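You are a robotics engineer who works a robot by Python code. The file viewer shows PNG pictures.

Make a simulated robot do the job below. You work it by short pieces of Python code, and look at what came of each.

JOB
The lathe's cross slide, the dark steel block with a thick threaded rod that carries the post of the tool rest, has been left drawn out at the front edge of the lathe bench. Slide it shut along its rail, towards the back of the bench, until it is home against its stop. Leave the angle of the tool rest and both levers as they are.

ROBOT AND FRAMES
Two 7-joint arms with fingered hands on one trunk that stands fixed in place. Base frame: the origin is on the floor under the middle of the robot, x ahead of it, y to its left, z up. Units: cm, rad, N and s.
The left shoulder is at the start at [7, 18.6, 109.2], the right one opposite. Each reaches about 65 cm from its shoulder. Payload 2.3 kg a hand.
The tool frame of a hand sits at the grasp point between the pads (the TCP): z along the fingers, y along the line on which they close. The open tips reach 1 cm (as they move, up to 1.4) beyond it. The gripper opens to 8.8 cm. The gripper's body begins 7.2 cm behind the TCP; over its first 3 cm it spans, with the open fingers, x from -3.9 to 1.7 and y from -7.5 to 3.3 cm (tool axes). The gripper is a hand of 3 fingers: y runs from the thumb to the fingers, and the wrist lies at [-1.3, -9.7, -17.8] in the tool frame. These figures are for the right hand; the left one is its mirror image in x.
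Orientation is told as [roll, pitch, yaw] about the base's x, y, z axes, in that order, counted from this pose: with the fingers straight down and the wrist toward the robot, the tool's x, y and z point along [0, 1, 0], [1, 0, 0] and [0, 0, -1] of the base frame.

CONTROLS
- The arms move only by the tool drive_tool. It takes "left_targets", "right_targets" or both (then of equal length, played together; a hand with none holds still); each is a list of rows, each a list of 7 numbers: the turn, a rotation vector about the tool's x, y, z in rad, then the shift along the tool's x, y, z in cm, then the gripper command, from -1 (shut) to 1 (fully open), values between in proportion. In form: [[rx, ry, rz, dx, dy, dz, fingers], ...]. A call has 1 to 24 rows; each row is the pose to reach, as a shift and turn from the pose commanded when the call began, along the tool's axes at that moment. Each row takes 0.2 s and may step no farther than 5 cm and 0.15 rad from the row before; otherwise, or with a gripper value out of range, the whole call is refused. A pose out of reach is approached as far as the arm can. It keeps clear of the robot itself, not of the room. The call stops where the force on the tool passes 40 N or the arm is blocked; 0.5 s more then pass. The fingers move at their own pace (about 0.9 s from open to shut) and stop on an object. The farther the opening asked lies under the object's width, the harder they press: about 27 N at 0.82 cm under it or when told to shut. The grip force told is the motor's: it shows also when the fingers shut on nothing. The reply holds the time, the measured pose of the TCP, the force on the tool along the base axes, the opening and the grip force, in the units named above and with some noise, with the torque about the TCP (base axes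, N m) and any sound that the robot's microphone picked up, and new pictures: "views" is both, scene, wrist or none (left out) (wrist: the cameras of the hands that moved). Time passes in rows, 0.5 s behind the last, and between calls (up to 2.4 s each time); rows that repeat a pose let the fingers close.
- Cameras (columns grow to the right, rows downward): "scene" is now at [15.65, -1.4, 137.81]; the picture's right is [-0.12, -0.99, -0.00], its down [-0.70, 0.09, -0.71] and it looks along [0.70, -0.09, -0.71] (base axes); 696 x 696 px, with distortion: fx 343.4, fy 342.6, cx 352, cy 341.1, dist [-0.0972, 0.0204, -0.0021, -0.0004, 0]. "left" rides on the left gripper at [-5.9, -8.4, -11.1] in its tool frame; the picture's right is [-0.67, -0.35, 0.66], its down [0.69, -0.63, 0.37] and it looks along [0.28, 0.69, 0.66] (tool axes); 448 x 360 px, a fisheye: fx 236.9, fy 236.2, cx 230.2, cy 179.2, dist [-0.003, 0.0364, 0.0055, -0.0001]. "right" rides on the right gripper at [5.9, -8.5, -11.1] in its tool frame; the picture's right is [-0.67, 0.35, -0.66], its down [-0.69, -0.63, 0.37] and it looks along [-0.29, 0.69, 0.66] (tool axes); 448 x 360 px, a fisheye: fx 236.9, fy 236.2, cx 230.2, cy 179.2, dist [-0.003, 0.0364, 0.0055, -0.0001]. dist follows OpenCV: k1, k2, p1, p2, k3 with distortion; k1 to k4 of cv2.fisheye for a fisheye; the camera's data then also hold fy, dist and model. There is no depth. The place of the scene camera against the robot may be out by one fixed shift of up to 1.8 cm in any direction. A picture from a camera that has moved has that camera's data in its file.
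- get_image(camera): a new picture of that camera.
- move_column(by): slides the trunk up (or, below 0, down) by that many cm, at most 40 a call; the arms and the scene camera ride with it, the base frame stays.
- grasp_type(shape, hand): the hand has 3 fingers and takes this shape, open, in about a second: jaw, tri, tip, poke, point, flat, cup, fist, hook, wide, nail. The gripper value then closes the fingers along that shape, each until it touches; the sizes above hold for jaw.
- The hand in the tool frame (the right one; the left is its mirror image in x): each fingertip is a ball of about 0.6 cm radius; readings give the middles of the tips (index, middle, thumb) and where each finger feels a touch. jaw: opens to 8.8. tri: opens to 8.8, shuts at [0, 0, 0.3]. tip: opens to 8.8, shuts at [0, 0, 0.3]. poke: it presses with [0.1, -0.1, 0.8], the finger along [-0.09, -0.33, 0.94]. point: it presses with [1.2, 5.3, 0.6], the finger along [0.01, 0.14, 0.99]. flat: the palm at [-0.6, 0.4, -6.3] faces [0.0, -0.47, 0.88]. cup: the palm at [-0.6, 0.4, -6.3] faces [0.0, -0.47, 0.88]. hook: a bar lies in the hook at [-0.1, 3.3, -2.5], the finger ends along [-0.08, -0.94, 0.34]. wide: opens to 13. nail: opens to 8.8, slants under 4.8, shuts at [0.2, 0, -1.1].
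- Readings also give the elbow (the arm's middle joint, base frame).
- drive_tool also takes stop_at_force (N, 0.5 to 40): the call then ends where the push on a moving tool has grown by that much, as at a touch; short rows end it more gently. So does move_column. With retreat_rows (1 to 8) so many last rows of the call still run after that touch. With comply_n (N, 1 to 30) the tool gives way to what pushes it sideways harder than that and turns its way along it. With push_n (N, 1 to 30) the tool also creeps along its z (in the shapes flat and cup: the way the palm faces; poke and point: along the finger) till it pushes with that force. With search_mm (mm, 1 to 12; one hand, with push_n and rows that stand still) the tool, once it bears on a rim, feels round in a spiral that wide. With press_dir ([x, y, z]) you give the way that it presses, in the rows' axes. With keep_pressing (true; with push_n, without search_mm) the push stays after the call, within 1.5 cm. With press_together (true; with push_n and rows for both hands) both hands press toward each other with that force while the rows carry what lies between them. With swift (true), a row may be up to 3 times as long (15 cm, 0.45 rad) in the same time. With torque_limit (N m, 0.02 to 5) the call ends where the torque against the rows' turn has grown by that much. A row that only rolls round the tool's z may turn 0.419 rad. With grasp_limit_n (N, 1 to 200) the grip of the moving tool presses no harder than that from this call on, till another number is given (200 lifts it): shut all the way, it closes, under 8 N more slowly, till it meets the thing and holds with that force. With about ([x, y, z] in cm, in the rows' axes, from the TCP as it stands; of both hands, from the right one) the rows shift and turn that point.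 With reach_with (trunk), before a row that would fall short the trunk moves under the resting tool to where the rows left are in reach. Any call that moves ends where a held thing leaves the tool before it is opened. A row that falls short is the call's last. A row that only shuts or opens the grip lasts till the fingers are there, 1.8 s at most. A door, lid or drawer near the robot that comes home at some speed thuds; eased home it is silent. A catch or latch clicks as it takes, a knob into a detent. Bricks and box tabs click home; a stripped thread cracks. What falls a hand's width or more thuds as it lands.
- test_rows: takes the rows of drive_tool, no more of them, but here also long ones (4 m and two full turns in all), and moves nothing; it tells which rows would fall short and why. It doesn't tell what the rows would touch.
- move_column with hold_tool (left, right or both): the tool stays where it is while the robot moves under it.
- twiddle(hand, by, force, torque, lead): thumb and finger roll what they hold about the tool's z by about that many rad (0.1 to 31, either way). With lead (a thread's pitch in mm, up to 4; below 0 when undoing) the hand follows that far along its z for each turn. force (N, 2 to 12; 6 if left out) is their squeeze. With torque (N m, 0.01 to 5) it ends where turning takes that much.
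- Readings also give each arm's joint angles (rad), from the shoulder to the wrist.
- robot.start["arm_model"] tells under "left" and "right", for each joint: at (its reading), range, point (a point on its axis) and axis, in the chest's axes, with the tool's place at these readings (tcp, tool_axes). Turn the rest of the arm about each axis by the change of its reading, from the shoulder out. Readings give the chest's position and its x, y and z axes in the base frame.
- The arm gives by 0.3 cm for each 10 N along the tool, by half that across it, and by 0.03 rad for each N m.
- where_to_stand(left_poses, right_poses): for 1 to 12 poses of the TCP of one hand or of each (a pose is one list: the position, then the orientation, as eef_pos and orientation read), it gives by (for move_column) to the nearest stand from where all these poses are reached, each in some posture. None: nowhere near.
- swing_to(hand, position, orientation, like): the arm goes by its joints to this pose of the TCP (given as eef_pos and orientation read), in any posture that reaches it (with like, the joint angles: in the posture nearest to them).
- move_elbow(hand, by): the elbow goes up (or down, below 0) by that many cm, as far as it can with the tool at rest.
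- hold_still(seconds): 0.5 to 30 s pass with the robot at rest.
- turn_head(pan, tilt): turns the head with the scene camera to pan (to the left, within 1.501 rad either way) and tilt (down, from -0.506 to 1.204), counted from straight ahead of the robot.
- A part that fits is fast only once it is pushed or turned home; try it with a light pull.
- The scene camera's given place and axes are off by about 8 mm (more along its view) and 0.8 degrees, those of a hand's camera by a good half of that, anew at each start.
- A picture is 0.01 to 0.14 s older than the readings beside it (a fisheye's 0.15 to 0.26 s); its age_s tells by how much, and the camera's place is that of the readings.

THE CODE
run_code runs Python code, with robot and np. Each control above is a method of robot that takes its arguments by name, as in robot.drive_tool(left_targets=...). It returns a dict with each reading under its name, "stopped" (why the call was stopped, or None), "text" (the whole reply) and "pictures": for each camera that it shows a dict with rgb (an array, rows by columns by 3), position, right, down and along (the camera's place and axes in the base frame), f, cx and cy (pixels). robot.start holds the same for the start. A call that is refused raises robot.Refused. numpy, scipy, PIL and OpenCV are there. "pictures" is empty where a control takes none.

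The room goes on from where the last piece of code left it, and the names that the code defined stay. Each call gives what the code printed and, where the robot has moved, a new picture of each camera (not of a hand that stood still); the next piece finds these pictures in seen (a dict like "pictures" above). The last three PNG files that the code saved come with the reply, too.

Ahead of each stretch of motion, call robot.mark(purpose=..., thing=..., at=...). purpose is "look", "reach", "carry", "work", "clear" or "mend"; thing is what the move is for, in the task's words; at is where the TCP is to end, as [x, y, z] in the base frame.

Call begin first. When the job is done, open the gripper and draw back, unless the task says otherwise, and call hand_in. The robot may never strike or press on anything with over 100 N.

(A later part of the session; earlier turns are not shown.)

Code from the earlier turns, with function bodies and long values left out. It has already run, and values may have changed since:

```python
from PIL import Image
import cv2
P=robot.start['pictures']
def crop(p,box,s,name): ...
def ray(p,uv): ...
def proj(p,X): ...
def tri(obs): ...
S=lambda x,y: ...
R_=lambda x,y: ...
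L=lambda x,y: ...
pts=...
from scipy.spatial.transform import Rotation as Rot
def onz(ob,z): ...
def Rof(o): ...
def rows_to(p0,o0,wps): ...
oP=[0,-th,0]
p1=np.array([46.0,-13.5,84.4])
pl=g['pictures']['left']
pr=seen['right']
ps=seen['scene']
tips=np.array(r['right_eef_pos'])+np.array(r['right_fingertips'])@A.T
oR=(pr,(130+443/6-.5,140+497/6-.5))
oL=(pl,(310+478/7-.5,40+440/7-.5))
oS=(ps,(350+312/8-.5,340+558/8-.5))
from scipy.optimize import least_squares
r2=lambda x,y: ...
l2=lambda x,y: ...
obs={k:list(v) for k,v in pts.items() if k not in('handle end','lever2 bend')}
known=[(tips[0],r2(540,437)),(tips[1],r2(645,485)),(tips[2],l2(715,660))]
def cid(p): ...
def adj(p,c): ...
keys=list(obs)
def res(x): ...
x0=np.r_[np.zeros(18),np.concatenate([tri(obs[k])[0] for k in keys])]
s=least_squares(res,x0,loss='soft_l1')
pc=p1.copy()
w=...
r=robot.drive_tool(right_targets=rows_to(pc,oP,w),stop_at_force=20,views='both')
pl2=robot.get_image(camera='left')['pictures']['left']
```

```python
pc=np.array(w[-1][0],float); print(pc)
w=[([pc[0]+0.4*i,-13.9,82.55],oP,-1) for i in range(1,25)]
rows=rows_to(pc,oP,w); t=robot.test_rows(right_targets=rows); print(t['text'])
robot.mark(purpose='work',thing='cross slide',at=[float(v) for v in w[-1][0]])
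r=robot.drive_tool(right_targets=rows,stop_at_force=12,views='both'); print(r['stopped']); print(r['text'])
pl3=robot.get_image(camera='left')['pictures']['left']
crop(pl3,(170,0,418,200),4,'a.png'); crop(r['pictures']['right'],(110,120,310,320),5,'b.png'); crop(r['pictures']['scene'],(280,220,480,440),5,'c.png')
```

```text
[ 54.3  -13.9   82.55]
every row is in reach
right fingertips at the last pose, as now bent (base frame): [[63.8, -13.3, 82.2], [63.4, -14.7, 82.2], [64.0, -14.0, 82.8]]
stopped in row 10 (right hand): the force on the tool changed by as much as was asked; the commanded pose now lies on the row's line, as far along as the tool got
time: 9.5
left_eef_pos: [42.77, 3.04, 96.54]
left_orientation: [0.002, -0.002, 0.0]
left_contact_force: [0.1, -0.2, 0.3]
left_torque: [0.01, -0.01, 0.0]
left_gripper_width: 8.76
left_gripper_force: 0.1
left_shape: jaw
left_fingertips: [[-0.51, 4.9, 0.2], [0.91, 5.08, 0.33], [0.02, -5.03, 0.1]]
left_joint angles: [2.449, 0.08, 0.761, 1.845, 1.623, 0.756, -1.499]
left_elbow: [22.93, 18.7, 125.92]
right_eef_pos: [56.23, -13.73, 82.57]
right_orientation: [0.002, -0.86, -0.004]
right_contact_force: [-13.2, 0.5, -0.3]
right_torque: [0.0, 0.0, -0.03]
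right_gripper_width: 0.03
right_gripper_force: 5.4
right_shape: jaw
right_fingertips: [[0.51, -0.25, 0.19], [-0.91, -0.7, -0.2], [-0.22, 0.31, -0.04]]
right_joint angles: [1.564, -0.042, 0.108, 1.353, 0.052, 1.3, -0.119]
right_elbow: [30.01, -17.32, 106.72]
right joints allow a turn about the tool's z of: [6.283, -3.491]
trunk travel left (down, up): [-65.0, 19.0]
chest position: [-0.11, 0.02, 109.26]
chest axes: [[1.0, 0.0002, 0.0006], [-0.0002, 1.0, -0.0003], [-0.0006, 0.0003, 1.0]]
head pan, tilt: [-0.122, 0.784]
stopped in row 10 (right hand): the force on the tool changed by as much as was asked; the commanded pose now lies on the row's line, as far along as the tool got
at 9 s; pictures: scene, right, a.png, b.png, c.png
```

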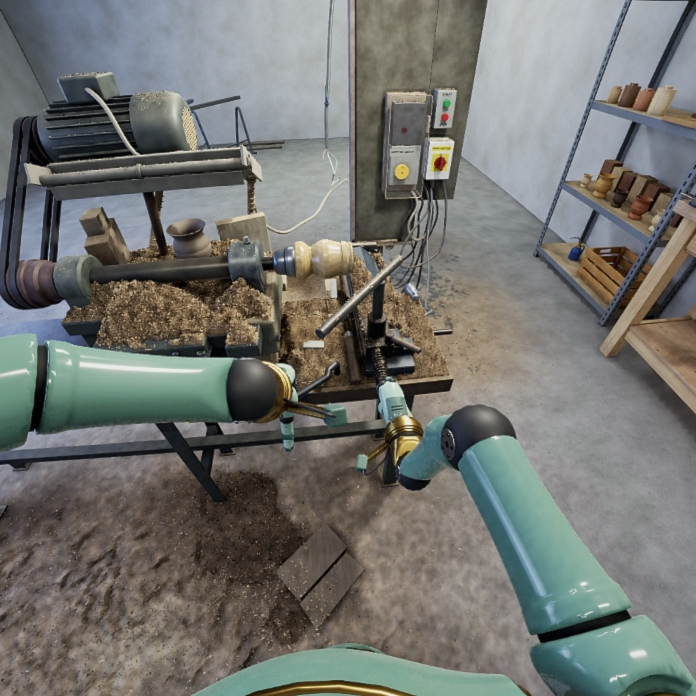

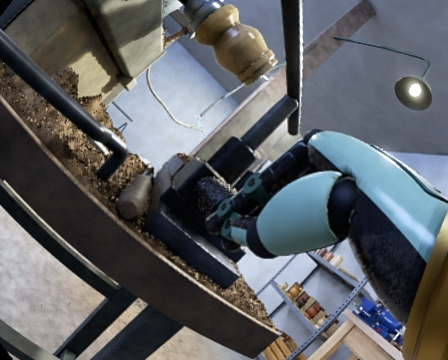

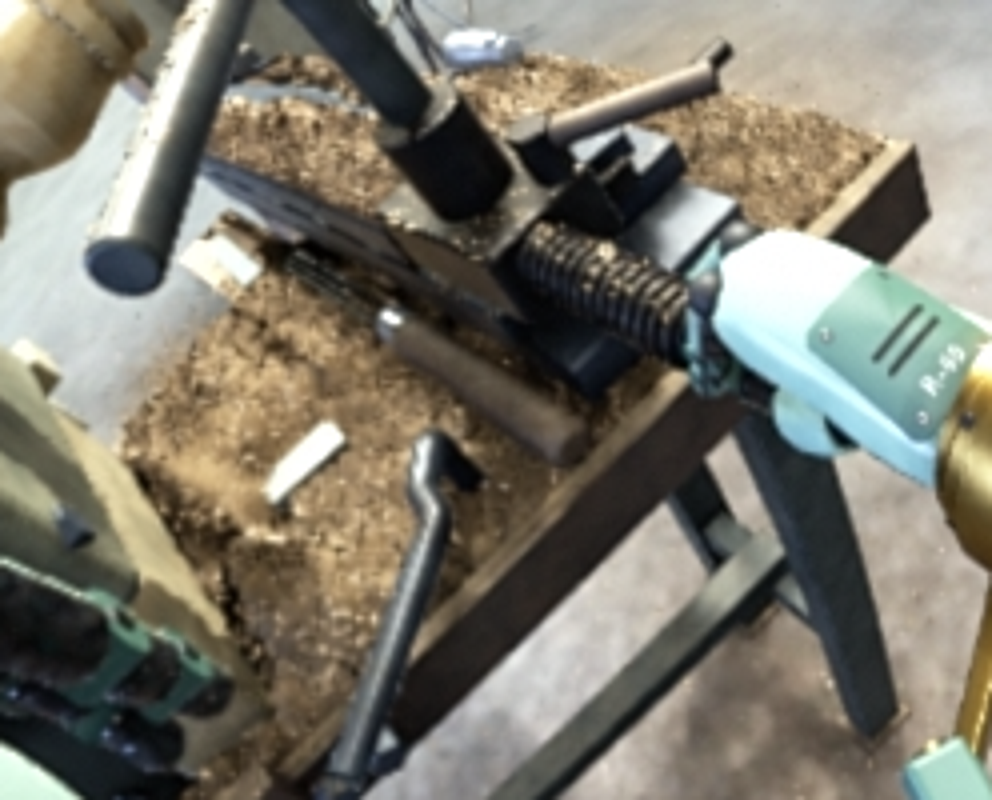

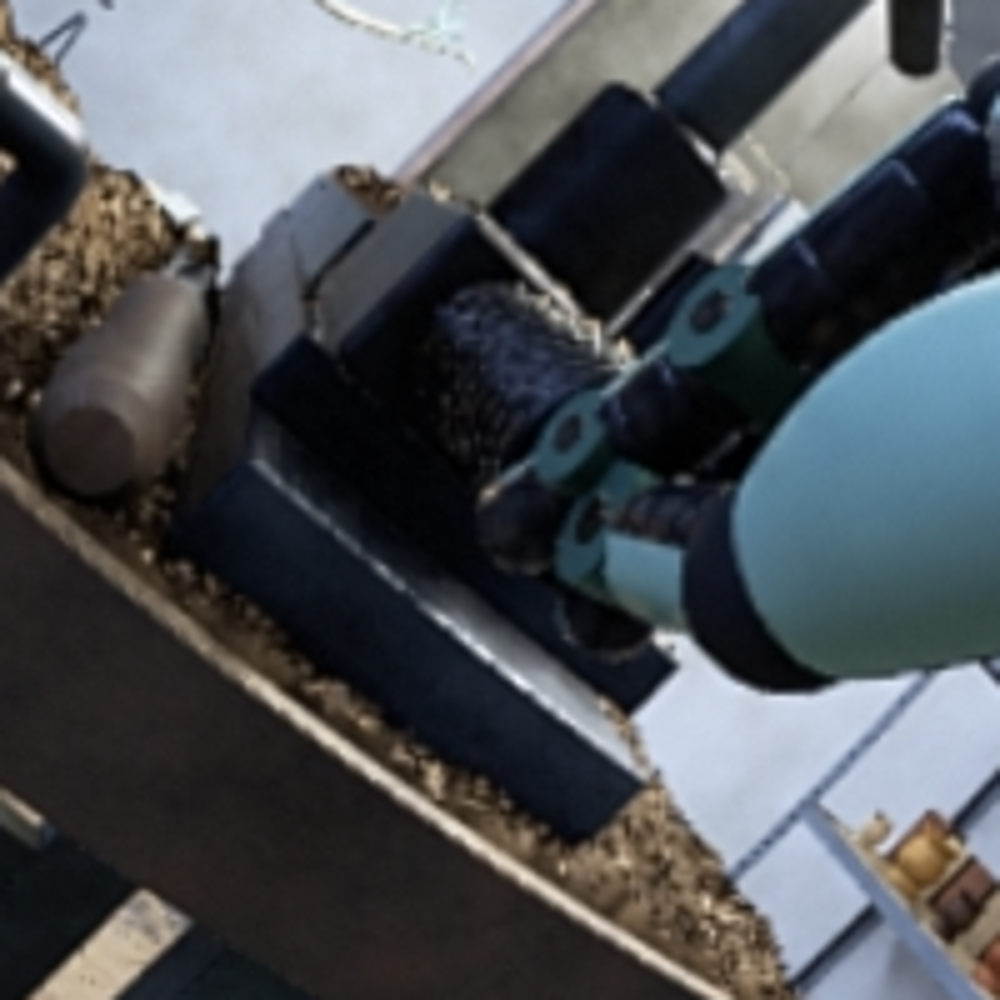

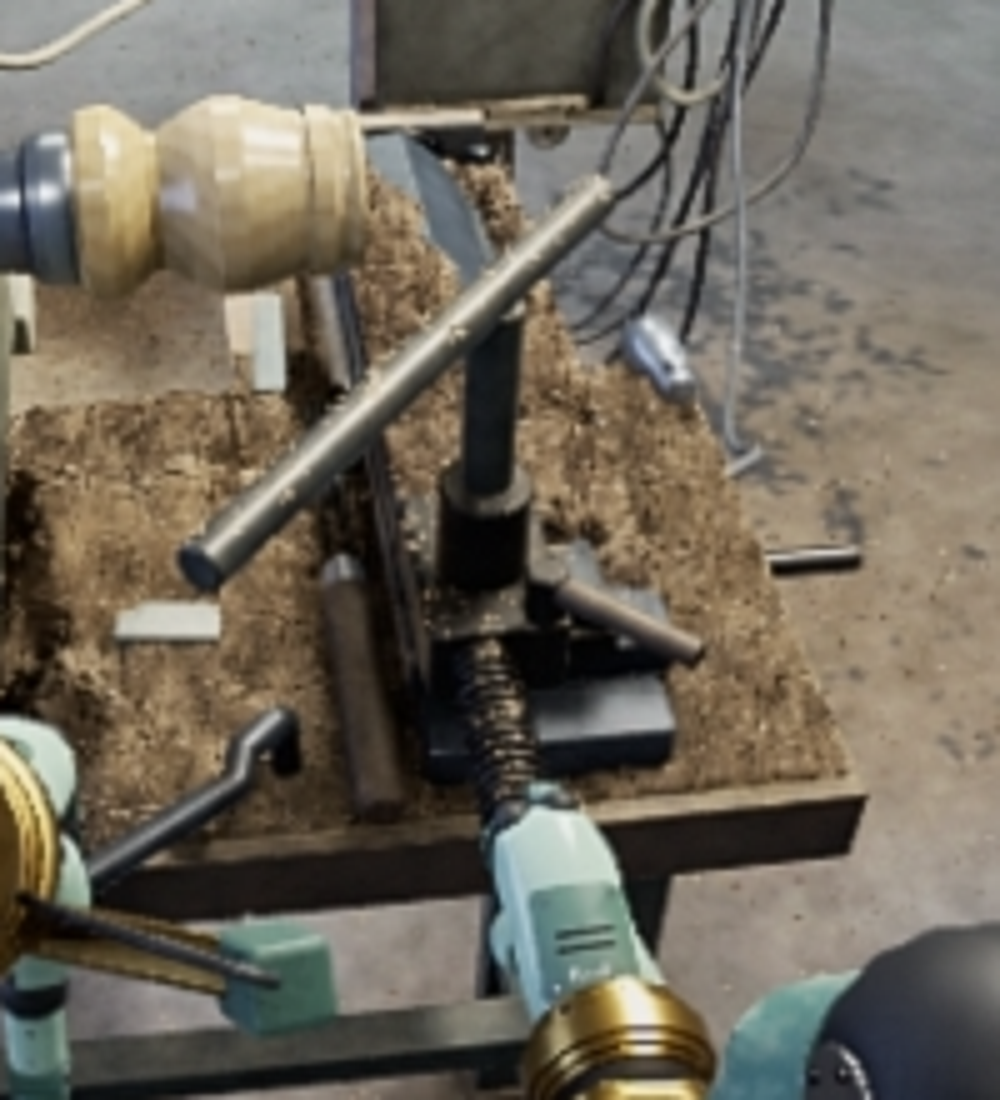

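```python
ps3=r['pictures']['scene']; pr3=r['pictures']['right']
C=s.x[:18].reshape(3,6)
S3=lambda x,y:(adj(ps3,C[0]),(280+x/5-.5,220+y/5-.5)); L3=lambda x,y:(adj(pl3,C[2]),(170+x/4-.5,y/4-.5))
S0=lambda x,y:(adj(P['scene'],C[0]),(280+x/5-.5,220+y/5-.5))
print('lever end',tri([S3(697,655),L3(715,77)]),'hub',tri([S3(548,565),L3(530,128)]),'rest near',tri([S3(198,568),L3(122,266)]))
print('far end',onz(S3(603,188),99.9),onz(S0(632,262),99.9))
print('back end',onz(S0(400,178),85),onz(S3(392,135),85))
print('rail corner',tri([S3(675,730),L3(742,205)]))
ims=[np.mean([robot.get_image(camera='scene')['pictures']['scene']['rgb'].astype(float) for _ in range(4)],0)]
a=Image.fromarray(np.asarray(P['scene']['rgb']).astype(np.uint8)).crop((335,225,410,300)).resize((750,750),Image.LANCZOS)
b=Image.fromarray(ims[0].astype(np.uint8)).crop((335,225,410,300)).resize((750,750),Image.LANCZOS)
im=Image.new('RGB',(1500,750)); im.paste(a,(0,0)); im.paste(b,(750,0))
Image.fromarray((255*(np.asarray(im)/255.)**0.65).astype(np.uint8)).save('a.png')
```

```text
lever end (array([ 61.06, -22.14,  87.39]), [0.05, 0.05]) hub (array([ 66.61, -17.07,  87.81]), [0.11, 0.11]) rest near (array([55.47, -2.43, 99.79]), [0.02, 0.02])
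far end [ 76.71 -20.49  99.9 ] [ 70.93 -20.39  99.9 ]
back end [103.1  -15.76  85.  ] [108.74 -15.92  85.  ]
rail corner (array([ 64.55, -23.21,  78.71]), [0.03, 0.03])
at 9 s; pictures: a.png
```

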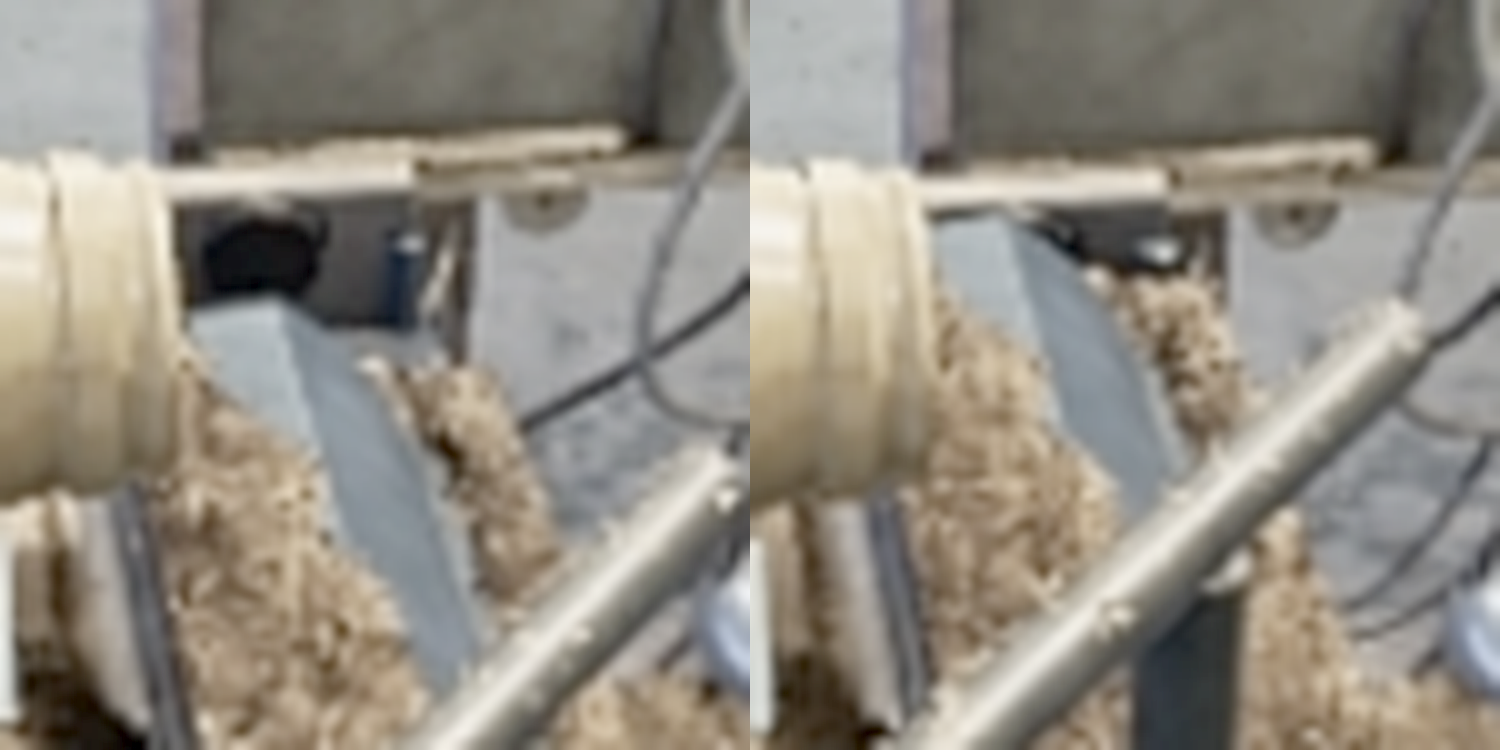

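```python
A=Rof(oP)
def shift_rows(ds,g=-1): return [[0.,0.,0.]+[float(v) for v in A.T@np.array(d,float)]+[g] for d in ds]
robot.mark(purpose='work',thing='cross slide',at=[56.6,-13.8,82.55])
r=robot.drive_tool(right_targets=shift_rows([[x,0,0] for x in (0.25,0.5,0.7,0.85,0.85,0.85)]),views='both'); print(r['stopped']); print(r['text'])
pl4=robot.get_image(camera='left')['pictures']['left']
crop(pl4,(170,0,418,200),4,'a.png')
def track(p,q,c,h=9,m=8):
    a=cv2.cvtColor(np.asarray(p['rgb']).astype(np.uint8),cv2.COLOR_RGB2GRAY); b=cv2.cvtColor(np.asarray(q['rgb']).astype(np.uint8),cv2.COLOR_RGB2GRAY)
    n,st,e=cv2.calcOpticalFlowPyrLK(a,b,np.float32([[c]]),None,winSize=(2*h+1,2*h+1),maxLevel=2)
    return n[0,0]
def dx(p,q,c,z):
    n=track(p,q,c); return (onz((q,tuple(n)),z)-onz((p,c),z)).round(2),(n-c).round(2)
for nm,c,z in [('rest end',(200,66),99.8),('hub',(302,33),87.8),('collar',(280,32),90),('bench corner',(398,37),76.2),('white bit',(246,115),77),('lever2',(277,112),80)]:
    print(nm,dx(pl3,pl4,c,z))
```

```text
None
time: 10.7
left_eef_pos: [42.34, 2.95, 96.62]
left_orientation: [0.003, 0.0, 0.001]
left_contact_force: [0.7, -0.4, -0.5]
left_mean force: [-0.17, 0.05, 0.02]
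left_torque: [-0.02, 0.01, -0.02]
left_gripper_width: 8.76
left_gripper_force: 0.0
left_shape: jaw
left_fingertips: [[-0.51, 4.9, 0.2], [0.91, 5.08, 0.33], [0.02, -5.03, 0.1]]
left_joint angles: [2.436, 0.079, 0.759, 1.826, 1.628, 0.756, -1.517]
left_elbow: [23.15, 19.09, 125.74]
right_eef_pos: [56.28, -13.72, 82.67]
right_orientation: [0.0, -0.86, -0.002]
right_contact_force: [-31.5, 2.6, 0.4]
right_mean force: [-29.92, 2.58, -0.2]
right_torque: [-0.03, 0.11, -0.04]
right_gripper_width: 0.03
right_gripper_force: 5.5
right_shape: jaw
right_fingertips: [[0.51, -0.25, 0.19], [-0.91, -0.7, -0.2], [-0.15, 0.17, -0.02]]
right_joint angles: [1.546, -0.042, 0.106, 1.299, 0.051, 1.258, -0.12]
right_elbow: [29.86, -17.32, 106.19]
right joints allow a turn about the tool's z of: [3.316, -3.84]
trunk travel left (down, up): [-65.0, 19.0]
chest position: [-0.73, 0.13, 109.2]
chest axes: [[1.0, -0.0004, 0.0071], [0.0004, 1.0, -0.0005], [-0.0071, 0.0005, 1.0]]
head pan, tilt: [-0.122, 0.784]
rest end (array([-0.12,  0.13,  0.  ]), array([0.73, 1.13]))
hub (array([0.02, 0.27, 0.  ]), array([-1.19,  1.39]))
collar (array([-0.07,  0.31,  0.  ]), array([-0.89,  1.77]))
bench corner (array([0.14, 0.29, 0.  ]), array([-2.02,  0.84]))
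white bit (array([-0.05,  0.22,  0.  ]), array([0.13, 0.57]))
lever2 (array([0.12, 0.17, 0.  ]), array([-0.57,  0.01]))
at 11 s; pictures: scene, left, a.png
```

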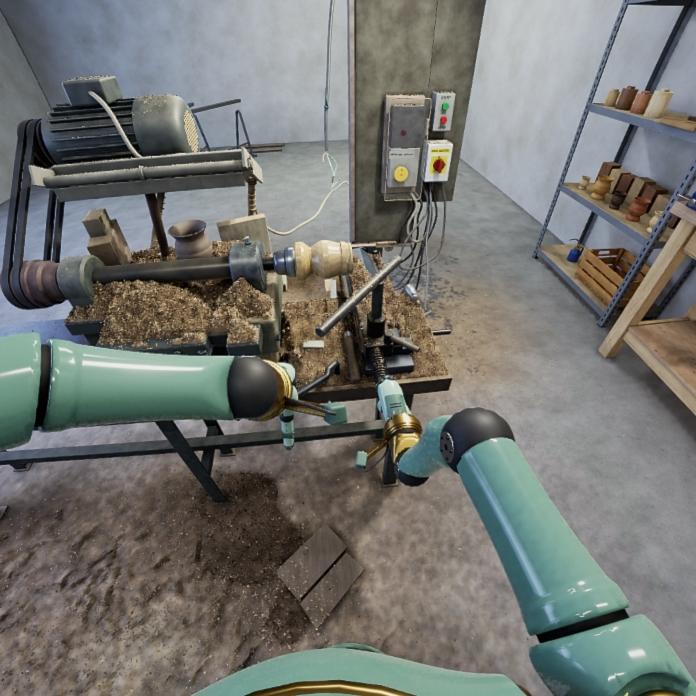

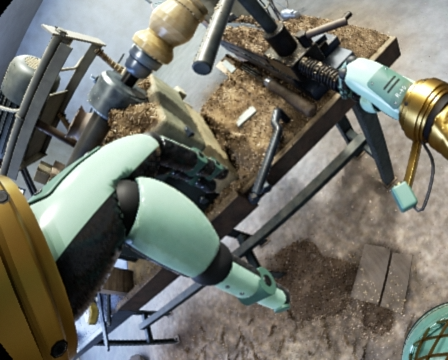

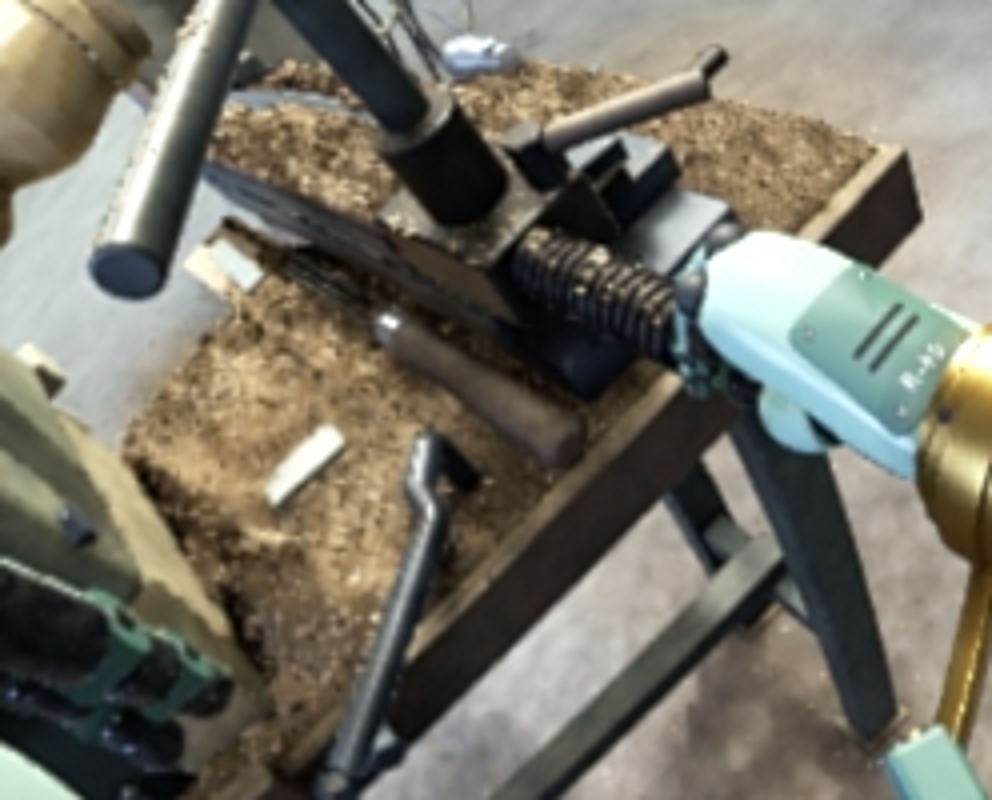

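```python
ds=[[-1,0,0],[-2.6,0,0],[-4.6,0,0.1],[-6.8,0,0.4],[-9,0,0.9],[-11,0,1.5],[-12.5,0,2.1],[-13.3,0,2.5]]
rows=shift_rows(ds[:3],-1)+shift_rows(ds[3:],1)
print(robot.test_rows(right_targets=rows)['text'])
robot.mark(purpose='clear',thing='cross slide',at=[44.4,-13.9,85.0])
r=robot.drive_tool(right_targets=rows,views='both'); print(r['stopped']); print(r['text'])
pl5=robot.get_image(camera='left')['pictures']['left']
crop(pl5,(170,0,418,200),4,'a.png'); crop(r['pictures']['scene'],(280,220,480,440),5,'c.png')
for nm,c,z in [('rest end',(200,66),99.8),('hub',(302,33),87.8),('collar',(280,32),90),('lever end',(345,20),87.3),('bench corner',(398,37),76.2),('white bit',(246,115),77),('lever2',(277,112),80)]:
    print(nm,dx(pl3,pl5,c,z))
print('lever2 vs start',dx(P['left'],pl5,(277,112),80))
```

```text
every row is in reach
right fingertips at the last pose, as now bent (base frame): [[44.2, -13.3, 84.7], [43.6, -14.7, 84.6], [44.3, -14.0, 85.1]]
None
time: 13.5
left_eef_pos: [42.83, 2.87, 96.46]
left_orientation: [0.0, 0.003, -0.001]
left_contact_force: [-0.5, -0.1, -0.5]
left_torque: [-0.03, 0.0, 0.01]
left_gripper_width: 8.76
left_gripper_force: 0.0
left_shape: jaw
left_fingertips: [[-0.51, 4.9, 0.2], [0.91, 5.08, 0.33], [0.02, -5.03, 0.1]]
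left_joint angles: [2.464, 0.08, 0.764, 1.864, 1.62, 0.757, -1.485]
left_elbow: [22.8, 19.12, 125.86]
right_eef_pos: [44.32, -13.76, 85.09]
right_orientation: [0.0, -0.873, -0.001]
right_contact_force: [-0.2, 0.0, -0.2]
right_torque: [-0.03, -0.04, 0.02]
right_gripper_width: 8.67
right_gripper_force: 0.1
right_shape: jaw
right_fingertips: [[0.5, 4.51, 0.39], [-0.9, 4.85, 0.32], [0.0, -5.02, 0.12]]
right_joint angles: [1.682, -0.047, 0.133, 2.072, 0.075, 1.92, -0.099]
right_elbow: [29.95, -16.81, 109.74]
right joints allow a turn about the tool's z of: [5.236, -1.571]
trunk travel left (down, up): [-65.0, 19.0]
chest position: [0.56, -0.13, 109.21]
chest axes: [[1.0, 0.0, -0.0049], [0.0, 1.0, 0.0004], [0.0049, -0.0004, 1.0]]
head pan, tilt: [-0.122, 0.784]
rest end (array([0.42, 0.17, 0.  ]), array([-0.8 ,  1.65]))
hub (array([0.36, 0.12, 0.  ]), array([-0.71,  0.69]))
collar (array([0.38, 0.13, 0.  ]), array([-0.73,  0.78]))
lever end (array([0.33, 0.11, 0.  ]), array([-0.73,  0.7 ]))
bench corner (array([0.34, 0.08, 0.  ]), array([-0.64,  0.26]))
white bit (array([0.28, 0.24, 0.  ]), array([-0.43,  0.82]))
lever2 (array([0.4 , 0.12, 0.  ]), array([-0.54,  0.27]))
lever2 vs start (array([0.32, 0.11, 0.  ]), array([ 0.1 , -0.53]))
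at 14 s; pictures: scene, right, left, a.png, c.png
```

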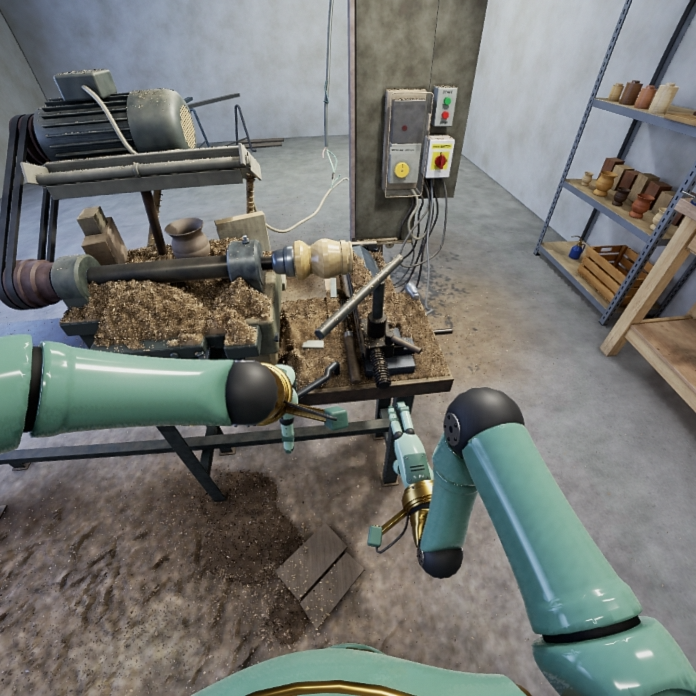

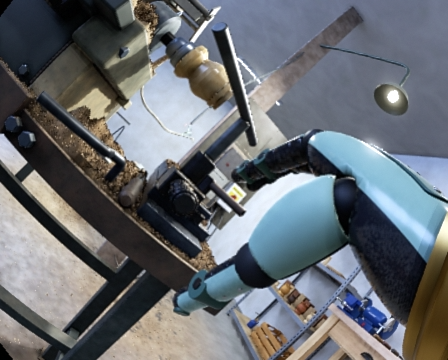

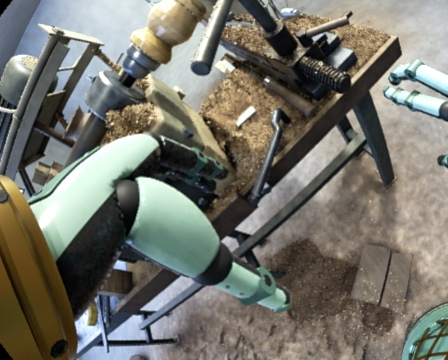

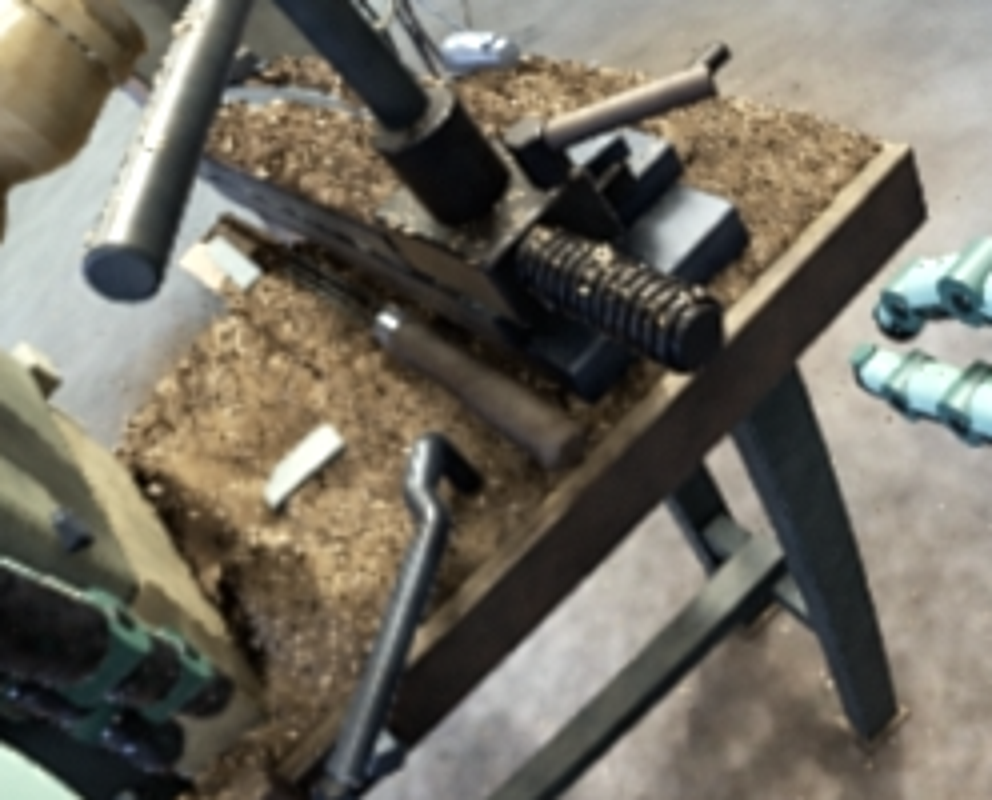

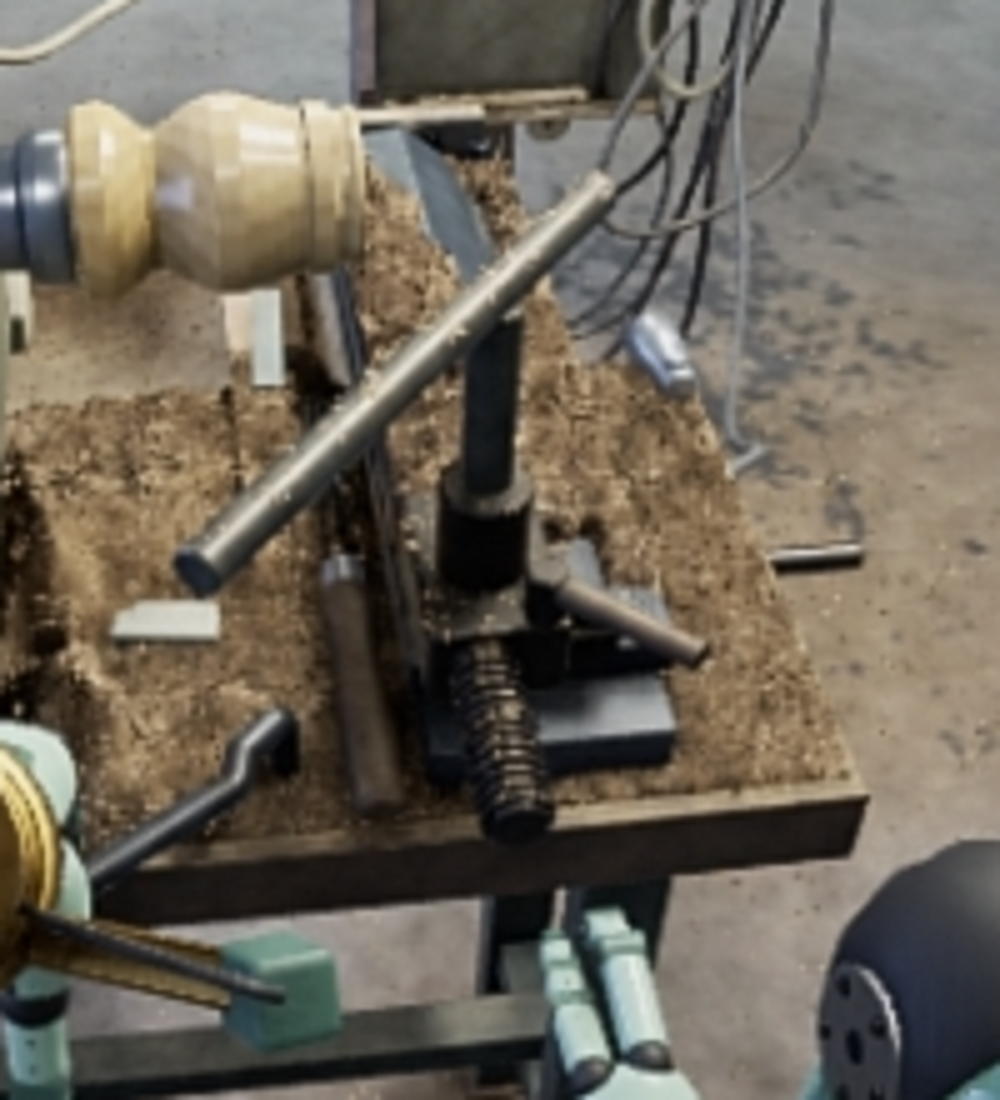

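Request:
hand_in()

```text
Handed in.
```

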